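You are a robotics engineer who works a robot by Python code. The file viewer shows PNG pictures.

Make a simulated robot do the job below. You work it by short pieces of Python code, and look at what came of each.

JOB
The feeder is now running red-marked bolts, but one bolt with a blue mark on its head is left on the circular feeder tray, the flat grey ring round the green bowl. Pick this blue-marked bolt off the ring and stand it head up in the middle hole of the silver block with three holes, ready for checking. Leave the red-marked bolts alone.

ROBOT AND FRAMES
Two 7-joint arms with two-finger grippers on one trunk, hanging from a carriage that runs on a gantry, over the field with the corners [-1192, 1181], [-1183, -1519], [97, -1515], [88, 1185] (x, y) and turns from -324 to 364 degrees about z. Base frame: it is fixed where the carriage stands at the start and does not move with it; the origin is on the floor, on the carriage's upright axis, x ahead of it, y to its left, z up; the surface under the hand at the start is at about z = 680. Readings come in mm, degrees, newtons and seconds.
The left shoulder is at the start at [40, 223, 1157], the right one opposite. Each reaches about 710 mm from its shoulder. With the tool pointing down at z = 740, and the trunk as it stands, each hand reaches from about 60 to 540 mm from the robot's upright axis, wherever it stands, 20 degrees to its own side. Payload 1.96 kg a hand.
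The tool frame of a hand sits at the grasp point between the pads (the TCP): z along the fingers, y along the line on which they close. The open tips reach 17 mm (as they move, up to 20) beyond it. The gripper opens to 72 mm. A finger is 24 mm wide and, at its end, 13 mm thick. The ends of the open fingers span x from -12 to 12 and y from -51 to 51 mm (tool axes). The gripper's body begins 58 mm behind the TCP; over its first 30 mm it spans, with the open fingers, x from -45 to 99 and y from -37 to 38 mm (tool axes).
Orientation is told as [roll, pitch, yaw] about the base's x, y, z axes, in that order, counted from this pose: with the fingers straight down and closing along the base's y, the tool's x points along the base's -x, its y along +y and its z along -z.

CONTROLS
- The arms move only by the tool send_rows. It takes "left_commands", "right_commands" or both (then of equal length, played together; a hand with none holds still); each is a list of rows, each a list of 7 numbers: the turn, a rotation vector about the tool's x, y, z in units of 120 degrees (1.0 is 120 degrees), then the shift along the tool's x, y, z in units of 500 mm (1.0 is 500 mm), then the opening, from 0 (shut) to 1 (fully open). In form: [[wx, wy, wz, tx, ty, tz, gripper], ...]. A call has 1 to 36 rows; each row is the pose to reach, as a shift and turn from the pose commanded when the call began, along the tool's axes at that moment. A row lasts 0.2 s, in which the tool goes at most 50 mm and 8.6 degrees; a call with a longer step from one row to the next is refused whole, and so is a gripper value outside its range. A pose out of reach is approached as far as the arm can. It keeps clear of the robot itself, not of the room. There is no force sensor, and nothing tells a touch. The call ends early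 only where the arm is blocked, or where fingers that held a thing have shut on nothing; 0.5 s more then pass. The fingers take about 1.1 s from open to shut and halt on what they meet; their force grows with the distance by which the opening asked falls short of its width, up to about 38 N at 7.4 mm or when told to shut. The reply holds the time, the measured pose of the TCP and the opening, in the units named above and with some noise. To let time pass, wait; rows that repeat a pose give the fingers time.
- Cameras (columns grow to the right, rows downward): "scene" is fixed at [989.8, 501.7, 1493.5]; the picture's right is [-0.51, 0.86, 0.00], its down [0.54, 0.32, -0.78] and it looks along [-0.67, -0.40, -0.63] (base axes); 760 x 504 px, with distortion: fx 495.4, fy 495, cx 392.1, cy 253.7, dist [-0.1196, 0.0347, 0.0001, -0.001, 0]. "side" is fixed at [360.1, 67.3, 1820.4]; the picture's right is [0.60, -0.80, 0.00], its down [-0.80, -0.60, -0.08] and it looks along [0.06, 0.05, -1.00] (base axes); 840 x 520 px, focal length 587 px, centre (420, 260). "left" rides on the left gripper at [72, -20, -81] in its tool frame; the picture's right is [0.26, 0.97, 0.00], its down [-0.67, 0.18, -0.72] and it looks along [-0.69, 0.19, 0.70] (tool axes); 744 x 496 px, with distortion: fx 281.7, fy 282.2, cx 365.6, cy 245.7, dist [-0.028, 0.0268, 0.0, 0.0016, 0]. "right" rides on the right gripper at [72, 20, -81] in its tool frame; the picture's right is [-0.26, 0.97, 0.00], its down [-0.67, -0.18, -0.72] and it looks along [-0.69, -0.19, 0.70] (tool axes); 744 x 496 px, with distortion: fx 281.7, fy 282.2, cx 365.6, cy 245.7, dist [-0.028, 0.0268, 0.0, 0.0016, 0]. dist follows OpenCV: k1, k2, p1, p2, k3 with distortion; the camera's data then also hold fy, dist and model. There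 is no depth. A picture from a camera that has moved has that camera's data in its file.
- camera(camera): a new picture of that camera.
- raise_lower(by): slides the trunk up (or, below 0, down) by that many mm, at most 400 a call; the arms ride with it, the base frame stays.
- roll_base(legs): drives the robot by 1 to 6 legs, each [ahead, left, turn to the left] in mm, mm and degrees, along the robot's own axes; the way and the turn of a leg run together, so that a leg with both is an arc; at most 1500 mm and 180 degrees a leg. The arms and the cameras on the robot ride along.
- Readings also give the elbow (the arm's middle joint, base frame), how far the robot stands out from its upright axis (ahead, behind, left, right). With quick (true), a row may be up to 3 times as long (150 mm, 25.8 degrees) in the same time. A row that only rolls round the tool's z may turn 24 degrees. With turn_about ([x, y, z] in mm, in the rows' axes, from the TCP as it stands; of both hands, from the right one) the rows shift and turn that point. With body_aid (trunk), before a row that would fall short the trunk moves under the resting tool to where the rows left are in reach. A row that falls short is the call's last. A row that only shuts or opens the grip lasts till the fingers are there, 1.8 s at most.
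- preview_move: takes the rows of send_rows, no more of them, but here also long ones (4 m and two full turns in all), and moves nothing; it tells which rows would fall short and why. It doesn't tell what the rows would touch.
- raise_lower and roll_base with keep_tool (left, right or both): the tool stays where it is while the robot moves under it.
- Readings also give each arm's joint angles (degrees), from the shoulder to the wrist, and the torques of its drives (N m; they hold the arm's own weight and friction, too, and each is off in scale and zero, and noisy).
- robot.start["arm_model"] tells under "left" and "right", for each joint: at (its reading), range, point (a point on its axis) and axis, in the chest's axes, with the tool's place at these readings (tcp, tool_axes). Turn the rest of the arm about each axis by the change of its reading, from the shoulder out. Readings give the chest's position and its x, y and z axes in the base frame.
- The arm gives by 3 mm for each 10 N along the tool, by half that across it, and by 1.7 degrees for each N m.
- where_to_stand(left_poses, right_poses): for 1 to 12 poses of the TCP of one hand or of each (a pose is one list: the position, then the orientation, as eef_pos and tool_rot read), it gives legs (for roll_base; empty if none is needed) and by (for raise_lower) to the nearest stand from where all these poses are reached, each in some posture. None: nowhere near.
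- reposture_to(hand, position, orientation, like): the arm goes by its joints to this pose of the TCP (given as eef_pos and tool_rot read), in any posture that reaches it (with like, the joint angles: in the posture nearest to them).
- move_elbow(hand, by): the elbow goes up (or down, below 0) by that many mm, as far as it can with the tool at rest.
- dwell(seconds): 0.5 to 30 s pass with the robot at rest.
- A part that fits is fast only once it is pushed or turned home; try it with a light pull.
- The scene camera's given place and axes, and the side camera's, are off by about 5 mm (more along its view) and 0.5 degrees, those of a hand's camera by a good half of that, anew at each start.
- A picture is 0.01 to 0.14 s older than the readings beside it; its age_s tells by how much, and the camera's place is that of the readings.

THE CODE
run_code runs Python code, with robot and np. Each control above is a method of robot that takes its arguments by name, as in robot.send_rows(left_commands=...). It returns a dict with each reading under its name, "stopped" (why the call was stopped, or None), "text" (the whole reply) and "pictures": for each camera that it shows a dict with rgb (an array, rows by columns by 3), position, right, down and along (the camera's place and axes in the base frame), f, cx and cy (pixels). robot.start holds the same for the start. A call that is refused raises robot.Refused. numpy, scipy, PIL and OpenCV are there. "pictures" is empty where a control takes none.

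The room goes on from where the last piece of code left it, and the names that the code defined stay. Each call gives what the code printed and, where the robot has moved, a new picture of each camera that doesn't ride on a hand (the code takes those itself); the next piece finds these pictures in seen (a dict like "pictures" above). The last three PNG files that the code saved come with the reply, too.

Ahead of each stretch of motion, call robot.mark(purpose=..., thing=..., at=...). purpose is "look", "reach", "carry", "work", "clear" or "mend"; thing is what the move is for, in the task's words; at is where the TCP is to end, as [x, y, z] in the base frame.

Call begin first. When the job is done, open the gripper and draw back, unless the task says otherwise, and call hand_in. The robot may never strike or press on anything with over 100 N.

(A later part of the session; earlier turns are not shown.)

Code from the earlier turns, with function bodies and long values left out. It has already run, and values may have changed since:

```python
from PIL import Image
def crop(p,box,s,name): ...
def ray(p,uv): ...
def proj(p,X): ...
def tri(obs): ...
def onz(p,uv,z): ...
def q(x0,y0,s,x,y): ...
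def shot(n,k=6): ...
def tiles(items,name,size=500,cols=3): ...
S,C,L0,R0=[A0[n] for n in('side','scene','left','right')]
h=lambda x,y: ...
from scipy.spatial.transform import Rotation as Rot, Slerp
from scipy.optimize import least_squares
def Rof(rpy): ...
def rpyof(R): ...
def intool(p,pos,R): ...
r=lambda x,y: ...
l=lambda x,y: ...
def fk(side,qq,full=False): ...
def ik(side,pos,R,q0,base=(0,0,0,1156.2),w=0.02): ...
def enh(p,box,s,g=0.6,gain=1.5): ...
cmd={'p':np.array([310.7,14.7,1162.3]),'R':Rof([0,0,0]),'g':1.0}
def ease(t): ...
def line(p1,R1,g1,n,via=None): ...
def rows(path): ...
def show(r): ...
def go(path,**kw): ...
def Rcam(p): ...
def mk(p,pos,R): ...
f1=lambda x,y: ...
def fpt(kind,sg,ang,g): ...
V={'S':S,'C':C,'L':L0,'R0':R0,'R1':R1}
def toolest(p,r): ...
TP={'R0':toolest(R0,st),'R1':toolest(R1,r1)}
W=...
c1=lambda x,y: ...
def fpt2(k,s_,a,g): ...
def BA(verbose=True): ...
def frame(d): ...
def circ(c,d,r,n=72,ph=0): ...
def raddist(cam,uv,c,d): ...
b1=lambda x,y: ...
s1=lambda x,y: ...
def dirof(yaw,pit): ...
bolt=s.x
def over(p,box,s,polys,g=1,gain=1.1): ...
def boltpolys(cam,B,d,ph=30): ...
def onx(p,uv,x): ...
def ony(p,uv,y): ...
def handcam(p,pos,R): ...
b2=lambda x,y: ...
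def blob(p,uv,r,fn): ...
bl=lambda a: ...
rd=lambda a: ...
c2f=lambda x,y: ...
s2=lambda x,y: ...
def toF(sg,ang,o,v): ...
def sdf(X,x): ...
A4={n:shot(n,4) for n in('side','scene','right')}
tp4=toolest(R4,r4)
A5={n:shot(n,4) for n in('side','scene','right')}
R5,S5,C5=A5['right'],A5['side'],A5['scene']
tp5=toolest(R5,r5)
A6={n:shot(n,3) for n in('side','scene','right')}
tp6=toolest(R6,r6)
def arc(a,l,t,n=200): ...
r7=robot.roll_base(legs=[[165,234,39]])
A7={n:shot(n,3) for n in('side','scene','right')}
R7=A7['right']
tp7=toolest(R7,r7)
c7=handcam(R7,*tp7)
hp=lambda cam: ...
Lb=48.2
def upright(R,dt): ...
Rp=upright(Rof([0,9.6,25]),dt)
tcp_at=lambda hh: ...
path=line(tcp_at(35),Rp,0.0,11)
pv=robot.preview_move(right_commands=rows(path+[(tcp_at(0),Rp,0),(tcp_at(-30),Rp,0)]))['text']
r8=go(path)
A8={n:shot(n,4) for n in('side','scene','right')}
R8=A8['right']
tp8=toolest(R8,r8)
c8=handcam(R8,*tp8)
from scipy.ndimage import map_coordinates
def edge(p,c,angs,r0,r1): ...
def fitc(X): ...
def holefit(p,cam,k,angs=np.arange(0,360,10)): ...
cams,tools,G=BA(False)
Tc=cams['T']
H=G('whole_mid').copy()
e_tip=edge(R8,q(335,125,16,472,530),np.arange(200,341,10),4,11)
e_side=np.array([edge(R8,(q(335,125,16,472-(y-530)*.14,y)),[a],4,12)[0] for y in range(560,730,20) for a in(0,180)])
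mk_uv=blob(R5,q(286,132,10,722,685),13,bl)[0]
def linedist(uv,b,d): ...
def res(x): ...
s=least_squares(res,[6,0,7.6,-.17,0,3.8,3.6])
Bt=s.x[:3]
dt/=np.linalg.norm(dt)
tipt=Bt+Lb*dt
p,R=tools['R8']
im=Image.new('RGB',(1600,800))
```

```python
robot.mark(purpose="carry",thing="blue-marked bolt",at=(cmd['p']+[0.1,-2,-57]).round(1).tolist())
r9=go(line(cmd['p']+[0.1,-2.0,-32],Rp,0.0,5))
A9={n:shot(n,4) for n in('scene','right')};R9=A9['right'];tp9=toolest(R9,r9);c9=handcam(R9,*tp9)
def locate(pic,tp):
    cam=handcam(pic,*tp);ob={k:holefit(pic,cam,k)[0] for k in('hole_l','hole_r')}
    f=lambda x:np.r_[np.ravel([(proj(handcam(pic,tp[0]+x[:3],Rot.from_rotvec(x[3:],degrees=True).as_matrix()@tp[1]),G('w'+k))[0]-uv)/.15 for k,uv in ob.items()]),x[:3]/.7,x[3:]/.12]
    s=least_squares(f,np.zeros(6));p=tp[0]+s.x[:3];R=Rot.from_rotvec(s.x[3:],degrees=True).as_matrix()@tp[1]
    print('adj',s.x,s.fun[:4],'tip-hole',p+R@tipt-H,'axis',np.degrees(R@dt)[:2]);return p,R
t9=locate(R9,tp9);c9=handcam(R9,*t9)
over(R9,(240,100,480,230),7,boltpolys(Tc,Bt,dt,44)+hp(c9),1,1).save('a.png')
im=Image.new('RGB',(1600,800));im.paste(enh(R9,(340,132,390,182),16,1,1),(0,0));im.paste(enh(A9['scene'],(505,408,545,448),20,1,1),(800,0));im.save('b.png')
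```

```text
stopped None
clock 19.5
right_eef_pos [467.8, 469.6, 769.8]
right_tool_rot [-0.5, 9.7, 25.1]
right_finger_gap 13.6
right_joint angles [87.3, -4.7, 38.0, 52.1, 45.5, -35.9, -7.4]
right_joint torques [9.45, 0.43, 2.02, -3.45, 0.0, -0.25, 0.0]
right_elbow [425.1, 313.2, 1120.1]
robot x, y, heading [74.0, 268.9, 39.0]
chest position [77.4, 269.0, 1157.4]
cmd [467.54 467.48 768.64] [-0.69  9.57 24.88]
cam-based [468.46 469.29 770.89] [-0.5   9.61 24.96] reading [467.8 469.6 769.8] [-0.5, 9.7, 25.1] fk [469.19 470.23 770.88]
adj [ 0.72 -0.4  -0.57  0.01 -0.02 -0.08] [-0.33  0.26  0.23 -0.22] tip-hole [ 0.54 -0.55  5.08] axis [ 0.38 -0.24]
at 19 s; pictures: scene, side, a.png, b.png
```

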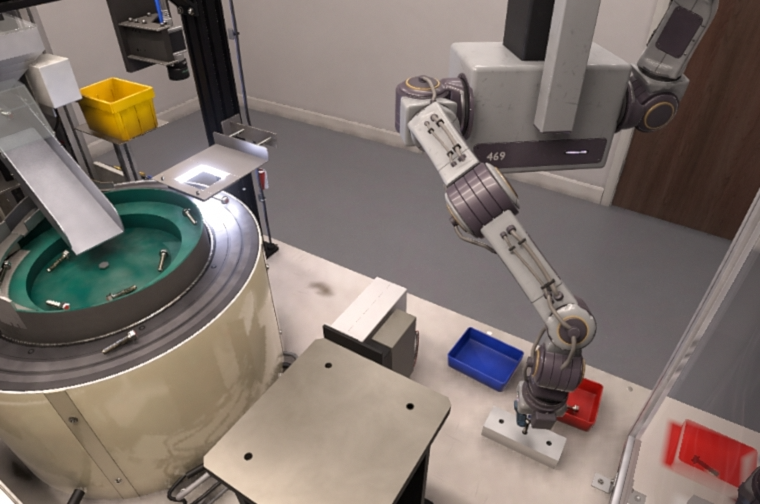

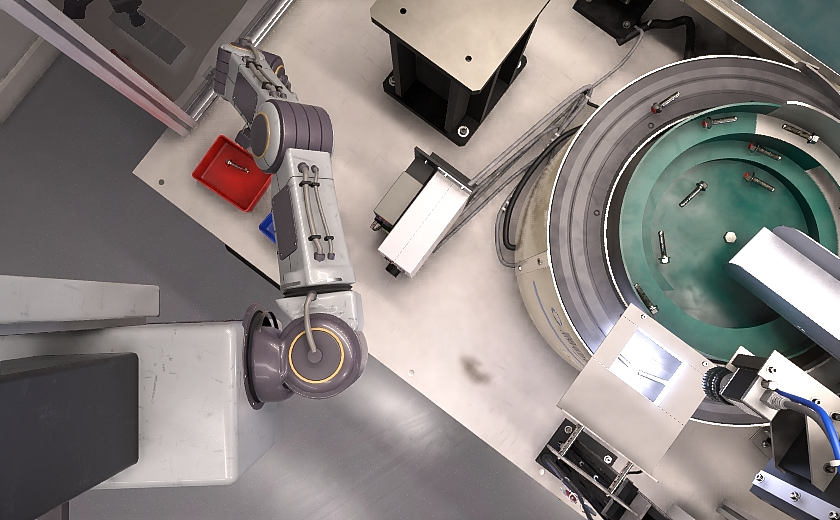

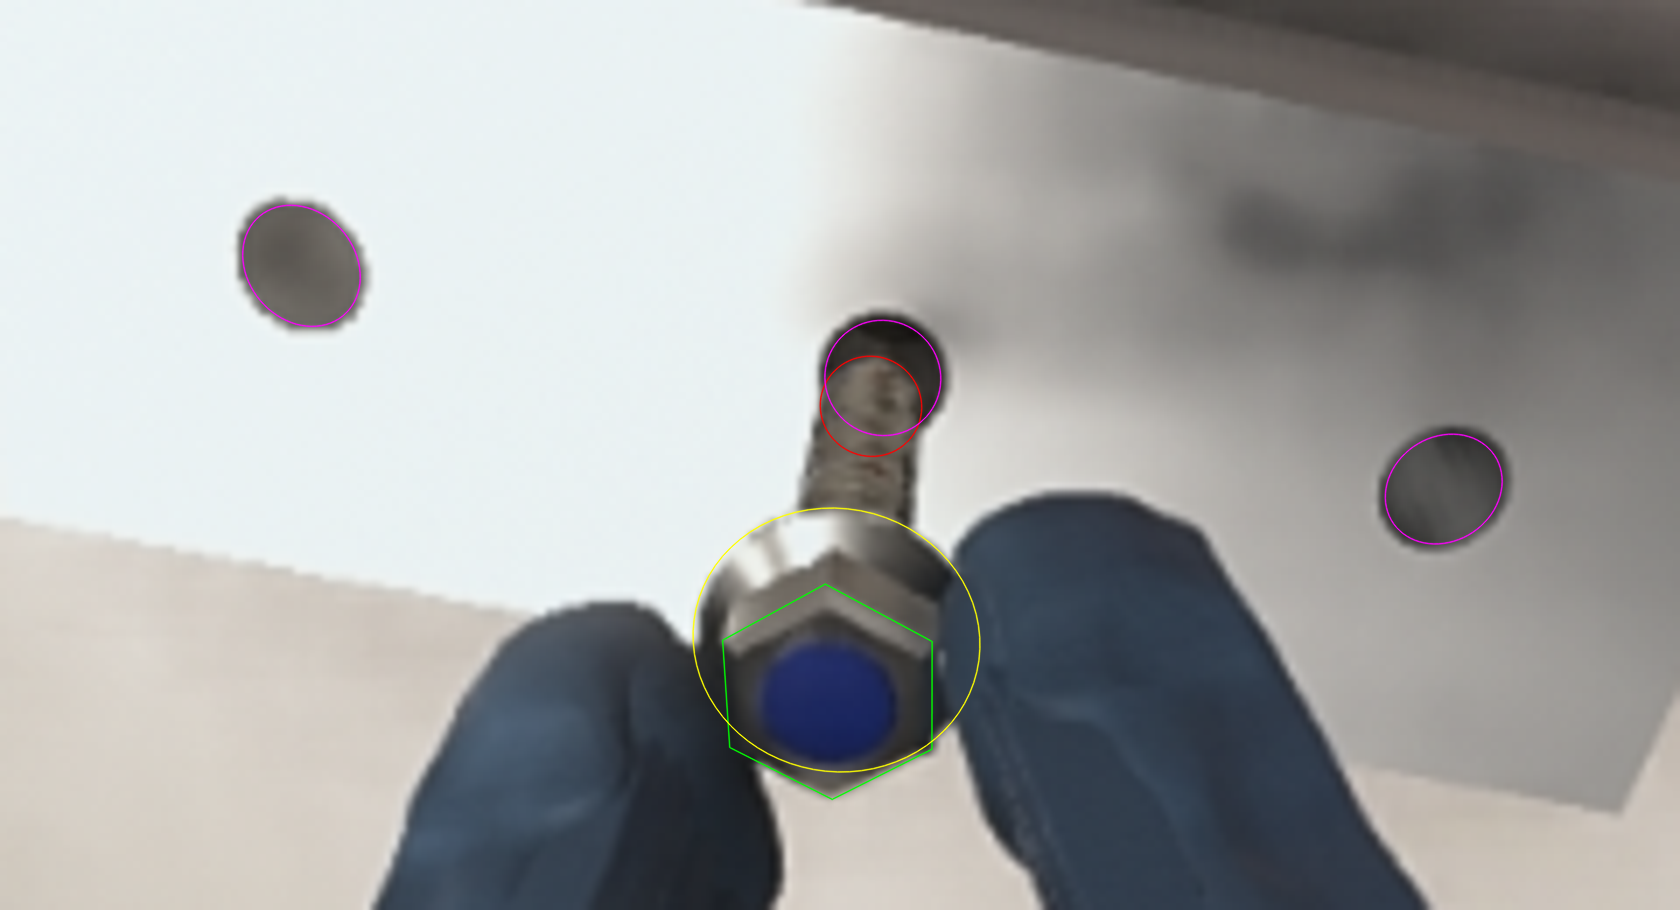

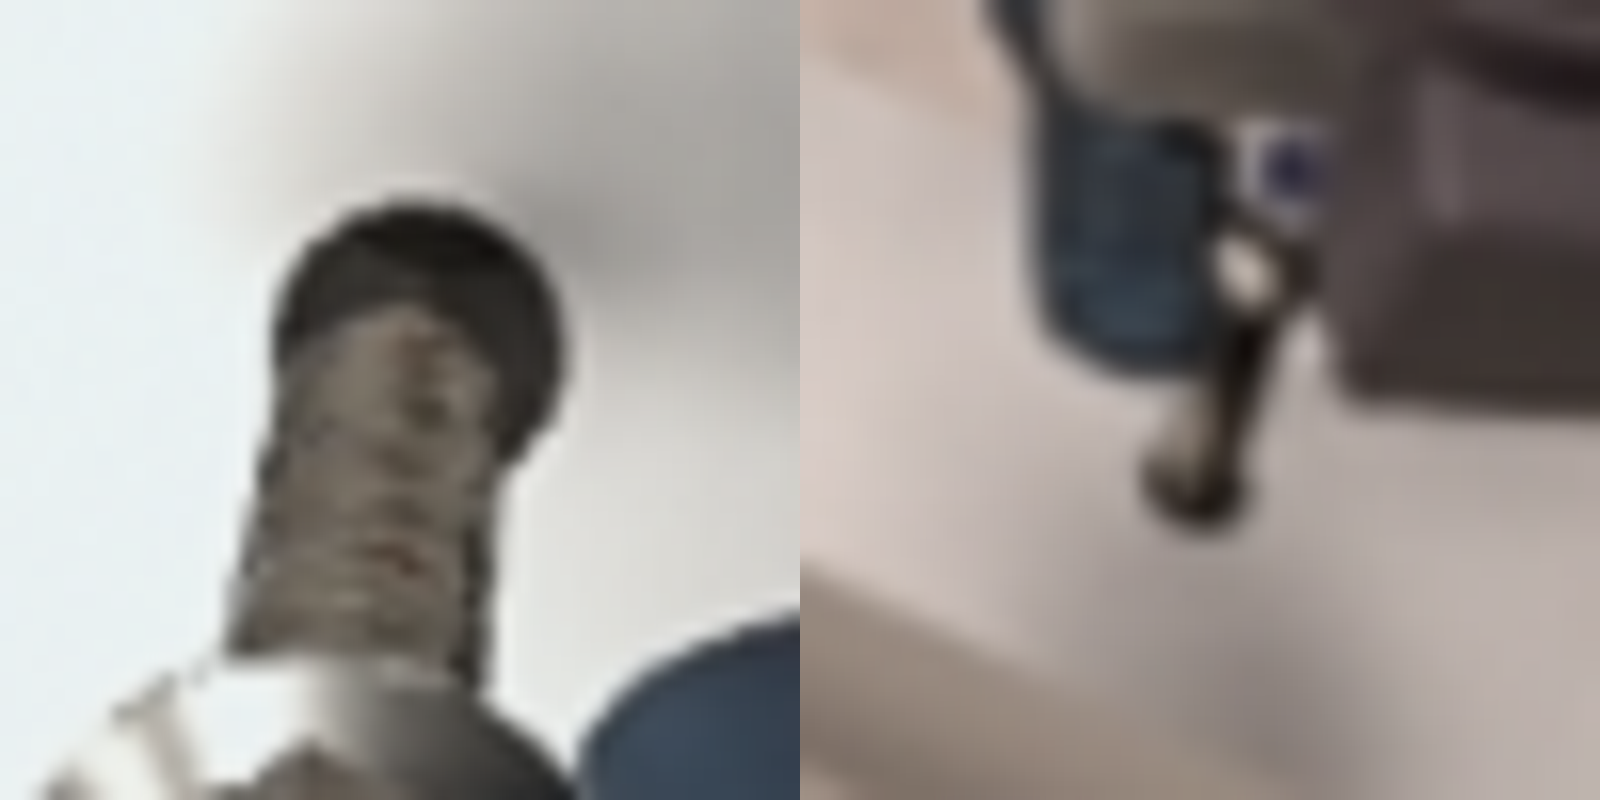

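```python
for dep in(20,22,24,25,26,28,30):
    print(dep,[round(raddist(cams['R8'],q(335,125,16,*v),H-[0,0,dep],np.array([0,0,1.])),2) for v in[(490,160),(430,137),(550,143)]])
p0=cmd['p'].copy()
path=[(p0+[-0.55*a,0.6*a,-z],Rp,0.0) for a,z in[(.5,.8),(1,2.5),(1,5),(1,8),(1,11),(1,12.5)]]
r10=go(path)
A10={n:shot(n,3) for n in('scene','right')};R10=A10['right'];t10=locate(R10,toolest(R10,r10));c10=handcam(R10,*t10)
over(R10,(240,100,480,230),7,boltpolys(Tc,Bt,dt,44)+hp(c10),1,1).save('a.png')
```

```text
20 [np.float64(3.85), np.float64(4.06), np.float64(3.91)]
22 [np.float64(4.41), np.float64(4.55), np.float64(4.31)]
24 [np.float64(4.97), np.float64(5.05), np.float64(4.74)]
25 [np.float64(5.24), np.float64(5.3), np.float64(4.97)]
26 [np.float64(5.52), np.float64(5.56), np.float64(5.2)]
28 [np.float64(6.08), np.float64(6.08), np.float64(5.67)]
30 [np.float64(6.64), np.float64(6.61), np.float64(6.15)]
stopped None
clock 21.0
right_eef_pos [467.4, 470.7, 756.5]
right_tool_rot [-0.7, 9.6, 25.0]
right_finger_gap 13.6
right_joint angles [84.7, -6.1, 36.4, 48.6, 44.4, -36.7, -7.5]
right_joint torques [9.51, -0.17, 1.74, -3.52, 0.0, -0.2, 0.04]
right_elbow [418.7, 317.0, 1110.4]
robot x, y, heading [74.0, 268.9, 39.0]
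chest position [77.3, 269.0, 1157.4]
cmd [466.99 468.08 756.14] [-0.69  9.57 24.88]
cam-based [467.99 470.28 757.25] [-0.48  9.65 24.95] reading [467.4 470.7 756.5] [-0.7, 9.6, 25.0] fk [468.43 470.15 757.74]
adj [ 0.8  -0.82  0.23  0.   -0.02 -0.07] [-0.14  0.3  -0.01 -0.2 ] tip-hole [ 0.23  0.   -7.59] axis [ 0.44 -0.31]
at 21 s; pictures: scene, side, a.png
```

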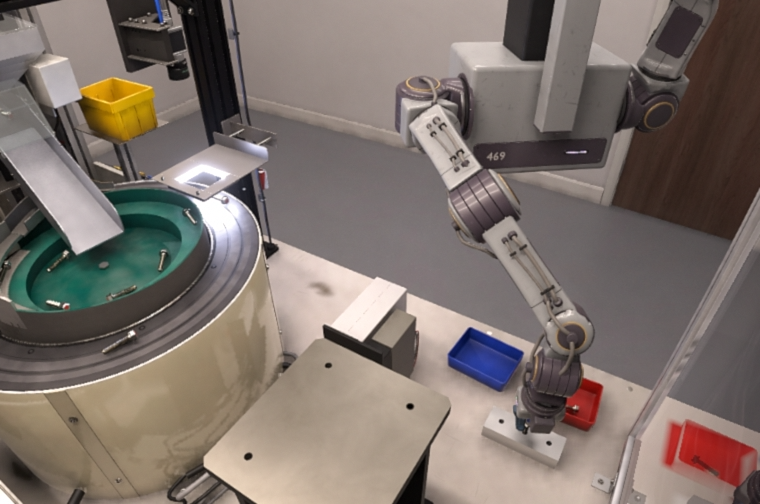

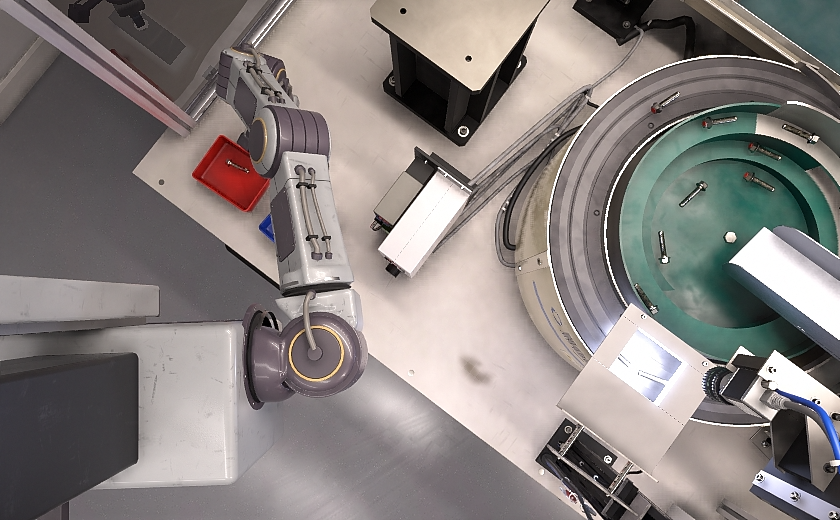

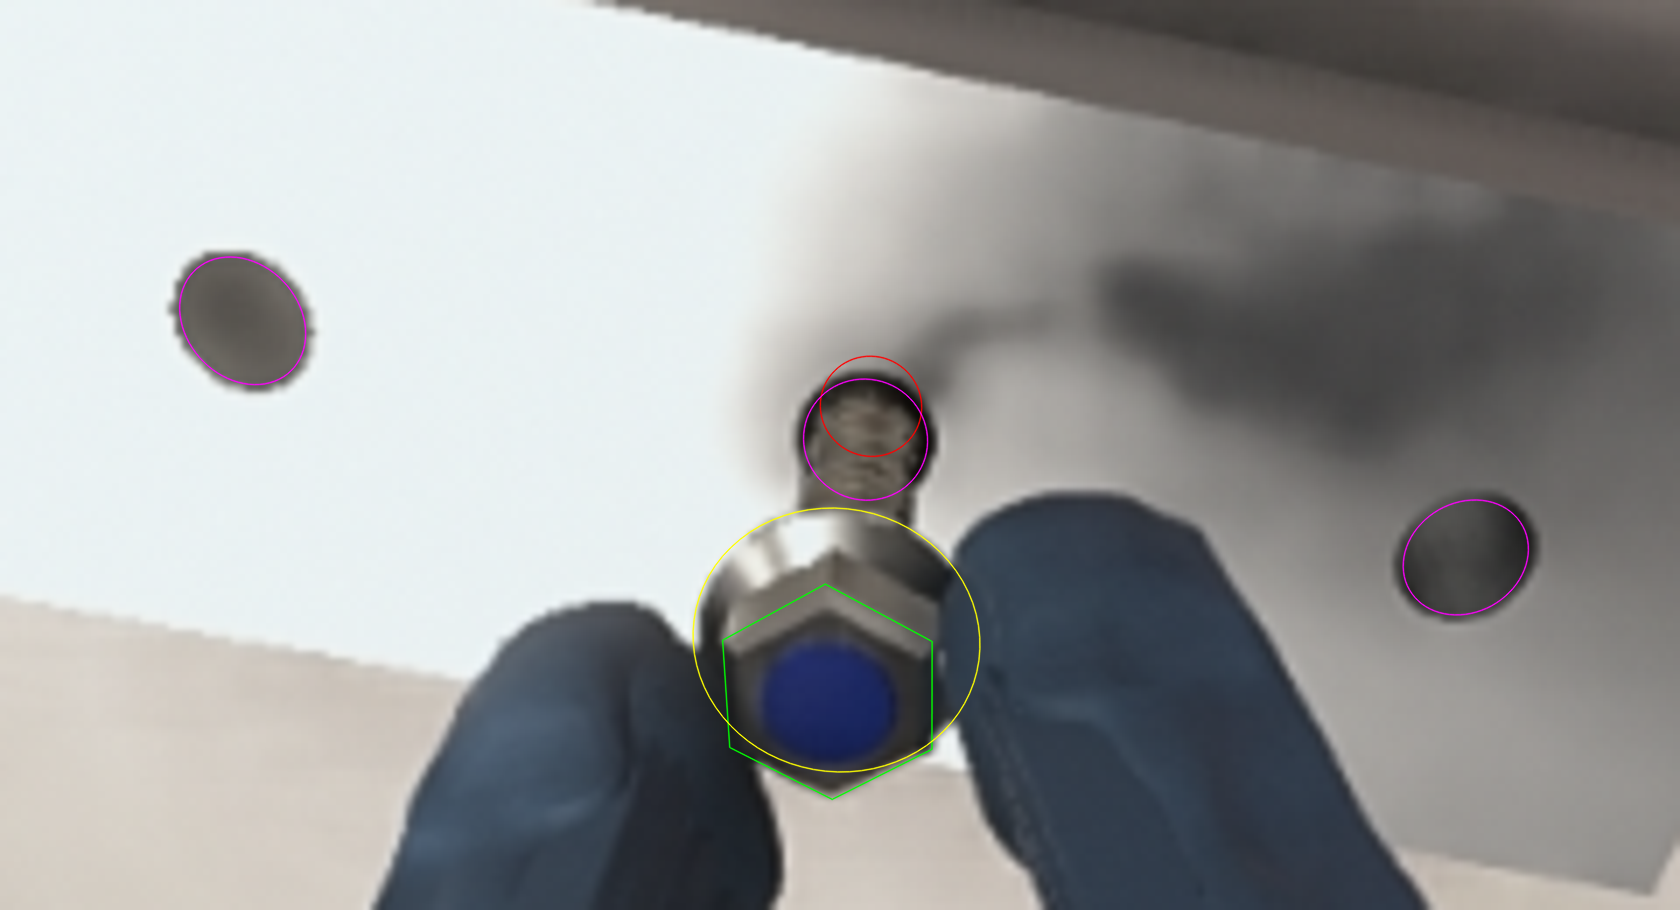

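```python
pe=cmd['p']+[-0.1,0,-16.2]
robot.mark(purpose="carry",thing="blue-marked bolt",at=pe.round(1).tolist())
r11=go(line(pe,Rp,0.0,6))
R11=shot('right',3);t11=locate(R11,toolest(R11,r11));c11=handcam(R11,*t11)
over(R11,(240,100,480,230),7,boltpolys(Tc,Bt,dt,44)+hp(c11),1,1).save('a.png')
```

```text
stopped None
clock 22.6
right_eef_pos [467.8, 471.8, 742.2]
right_tool_rot [-0.6, 9.8, 25.1]
right_finger_gap 13.6
right_joint angles [81.2, -8.1, 33.9, 43.2, 42.7, -38.7, -7.6]
right_joint torques [8.72, -0.12, 1.0, -3.81, -0.1, 0.14, 0.0]
right_elbow [408.6, 317.0, 1093.1]
robot x, y, heading [73.9, 268.8, 39.0]
chest position [77.3, 268.9, 1157.5]
cmd [466.89 468.08 739.94] [-0.69  9.57 24.88]
cam-based [466.33 471.56 742.77] [-0.48  9.82 25.04] reading [467.8 471.8 742.2] [-0.6, 9.8, 25.1] fk [468.04 471.13 742.58]
adj [ 0.88 -1.26 -0.77  0.02 -0.02 -0.11] [-0.4   0.33  0.19 -0.32] tip-hole [ -0.49   0.74 -22.96] axis [ 0.25 -0.33]
at 23 s; pictures: scene, side, a.png
```

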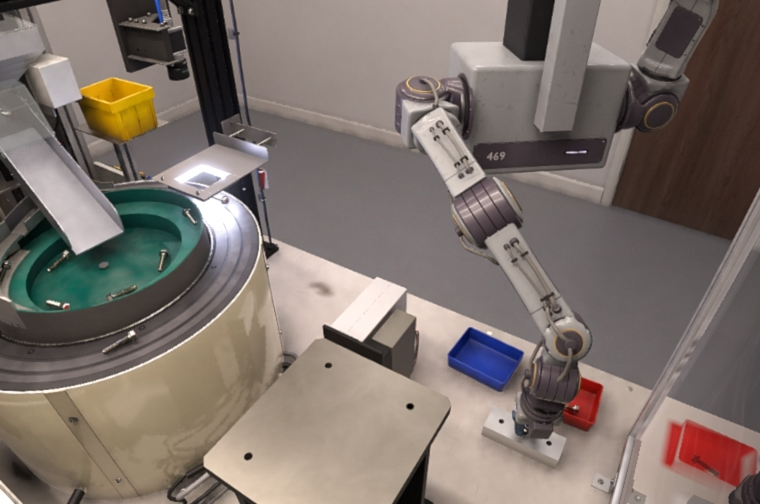

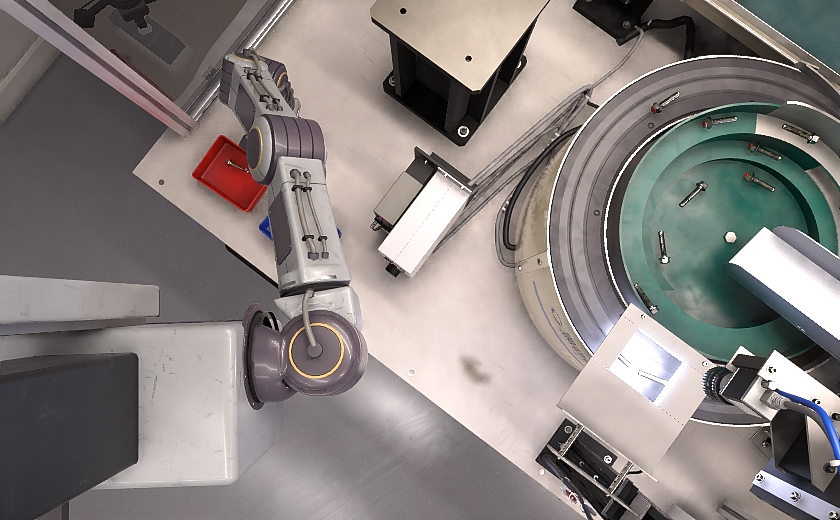

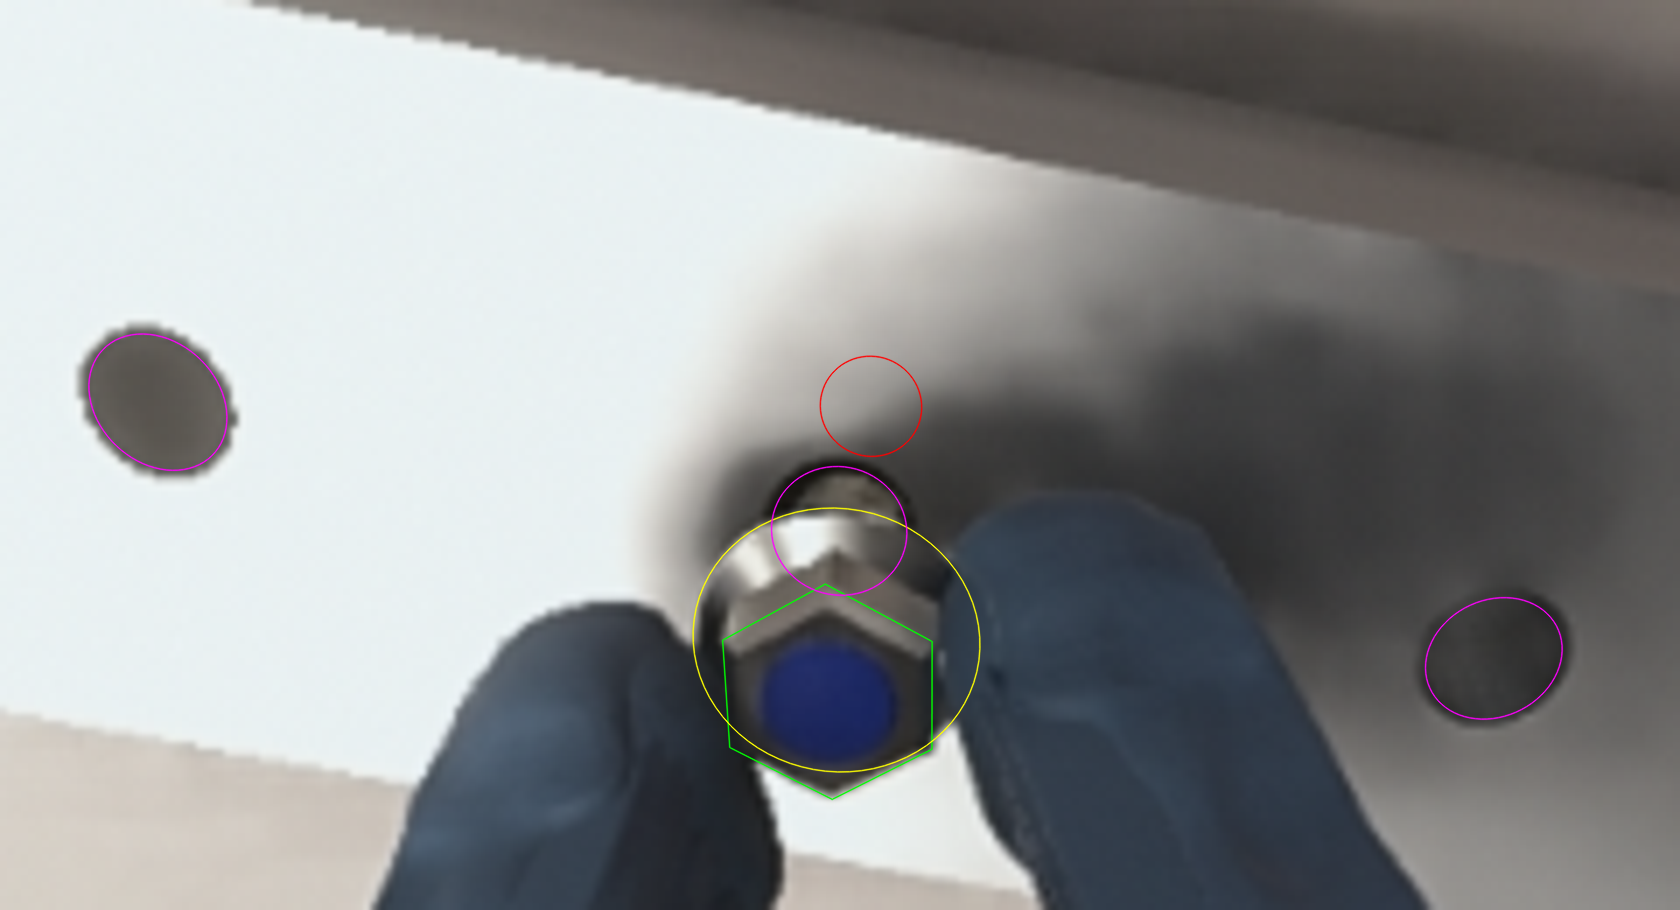

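```python
pe=cmd['p']+[0,0,150]
robot.mark(purpose="clear",thing="blue-marked bolt",at=pe.round(1).tolist())
up=line(pe,Rp,1.0,8)
path=[(cmd['p'].copy(),Rp,0.45)]+[(p_,R_,0.45+0.55*g_) for p_,R_,g_ in up]
r12=go(path)
A12={n:shot(n,3) for n in('scene','side','right')};R12=A12['right'];t12=locate(R12,toolest(R12,r12));c12=handcam(R12,*t12)
Bf=H+[0,0,25.2];dn=np.array([0,0,-1.])
u,v=proj(c12,Bf)[0].round().astype(int)
im=Image.new('RGB',(1600,800));im.paste(over(R12,(u-66,v-66,u+67,v+67),6,hp(c12),1,1),(0,0));im.paste(enh(A12['scene'],(475,380,575,480),8,1,1),(800,0));im.save('a.png')
m1=blob(R12,(u,v),9,bl);m2=blob(A12['scene'],proj(cams['C'],Bf)[0],5,lambda a:np.clip((a[...,2]-a[...,0]-8)/30,0,1))
X,e=tri([(c12,m1[0]),(cams['C'],m2[0])]);print('mark - hole',X-H,e)
im=Image.new('RGB',(1600,900));im.paste(Image.fromarray(S['rgb']).crop((520,60,840,420)).resize((800,900),Image.BICUBIC),(0,0));im.paste(Image.fromarray(A12['side']['rgb']).crop((520,60,840,420)).resize((800,900),Image.BICUBIC),(800,0));im.save('b.png')
```

```text
stopped None
clock 25.3
right_eef_pos [466.4, 470.5, 890.0]
right_tool_rot [-0.9, 9.5, 24.9]
right_finger_gap 70.2
right_joint angles [106.6, 1.9, 47.1, 69.8, 56.6, -38.8, -6.1]
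right_joint torques [10.06, 0.81, 2.77, -3.53, 0.15, -0.34, -0.02]
right_elbow [436.4, 292.8, 1211.1]
robot x, y, heading [74.0, 268.9, 39.0]
chest position [76.7, 269.0, 1154.4]
cmd [466.89 468.08 889.94] [-0.69  9.57 24.88]
cam-based [467.23 470.4  891.23] [-0.83  9.59 24.78] reading [466.4 470.5 890. ] [-0.9, 9.5, 24.9] fk [467.74 470.67 890.09]
adj [ 0.7   0.15  0.26  0.01 -0.06 -0.  ] [ 0.1   0.14 -0.09  0.05] tip-hole [ -0.53   0.75 126.17] axis [ 0.68 -0.52]
mark - hole [-0.56  0.66 23.33] [0.0, 0.0]
at 25 s; pictures: scene, side, a.png, b.png
```

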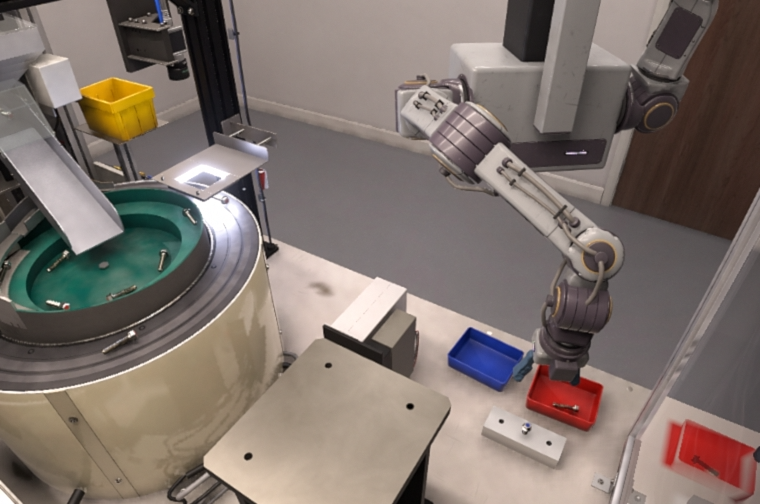

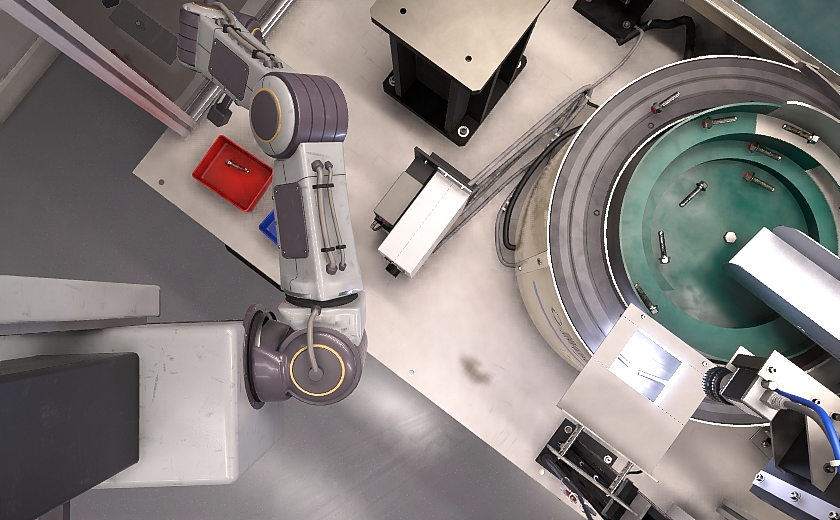

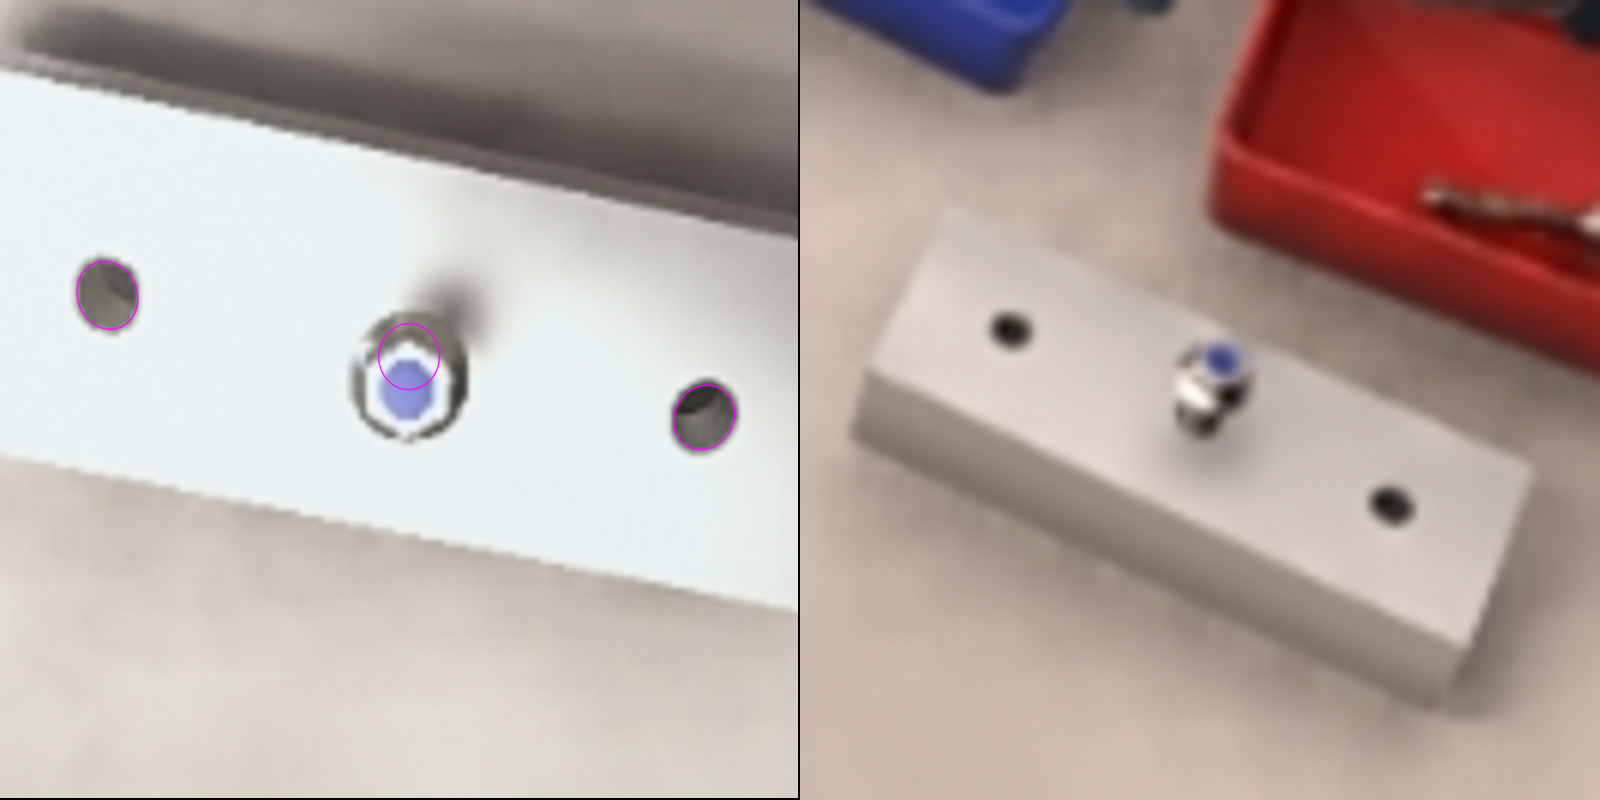

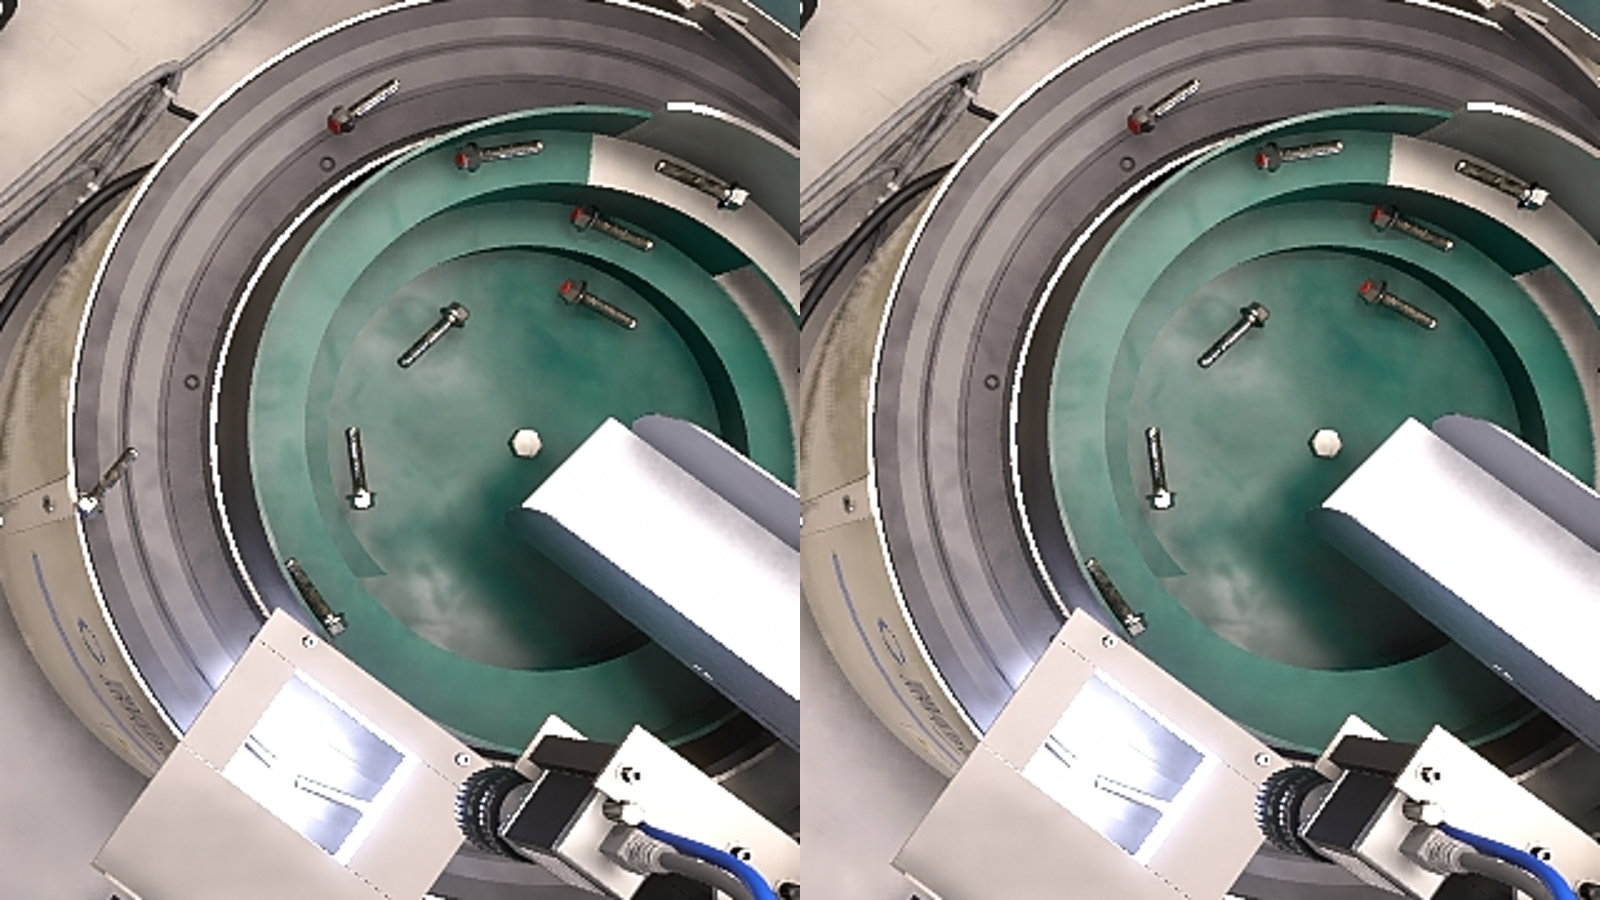

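Request:
hand_in()

```text
Handed in.
```

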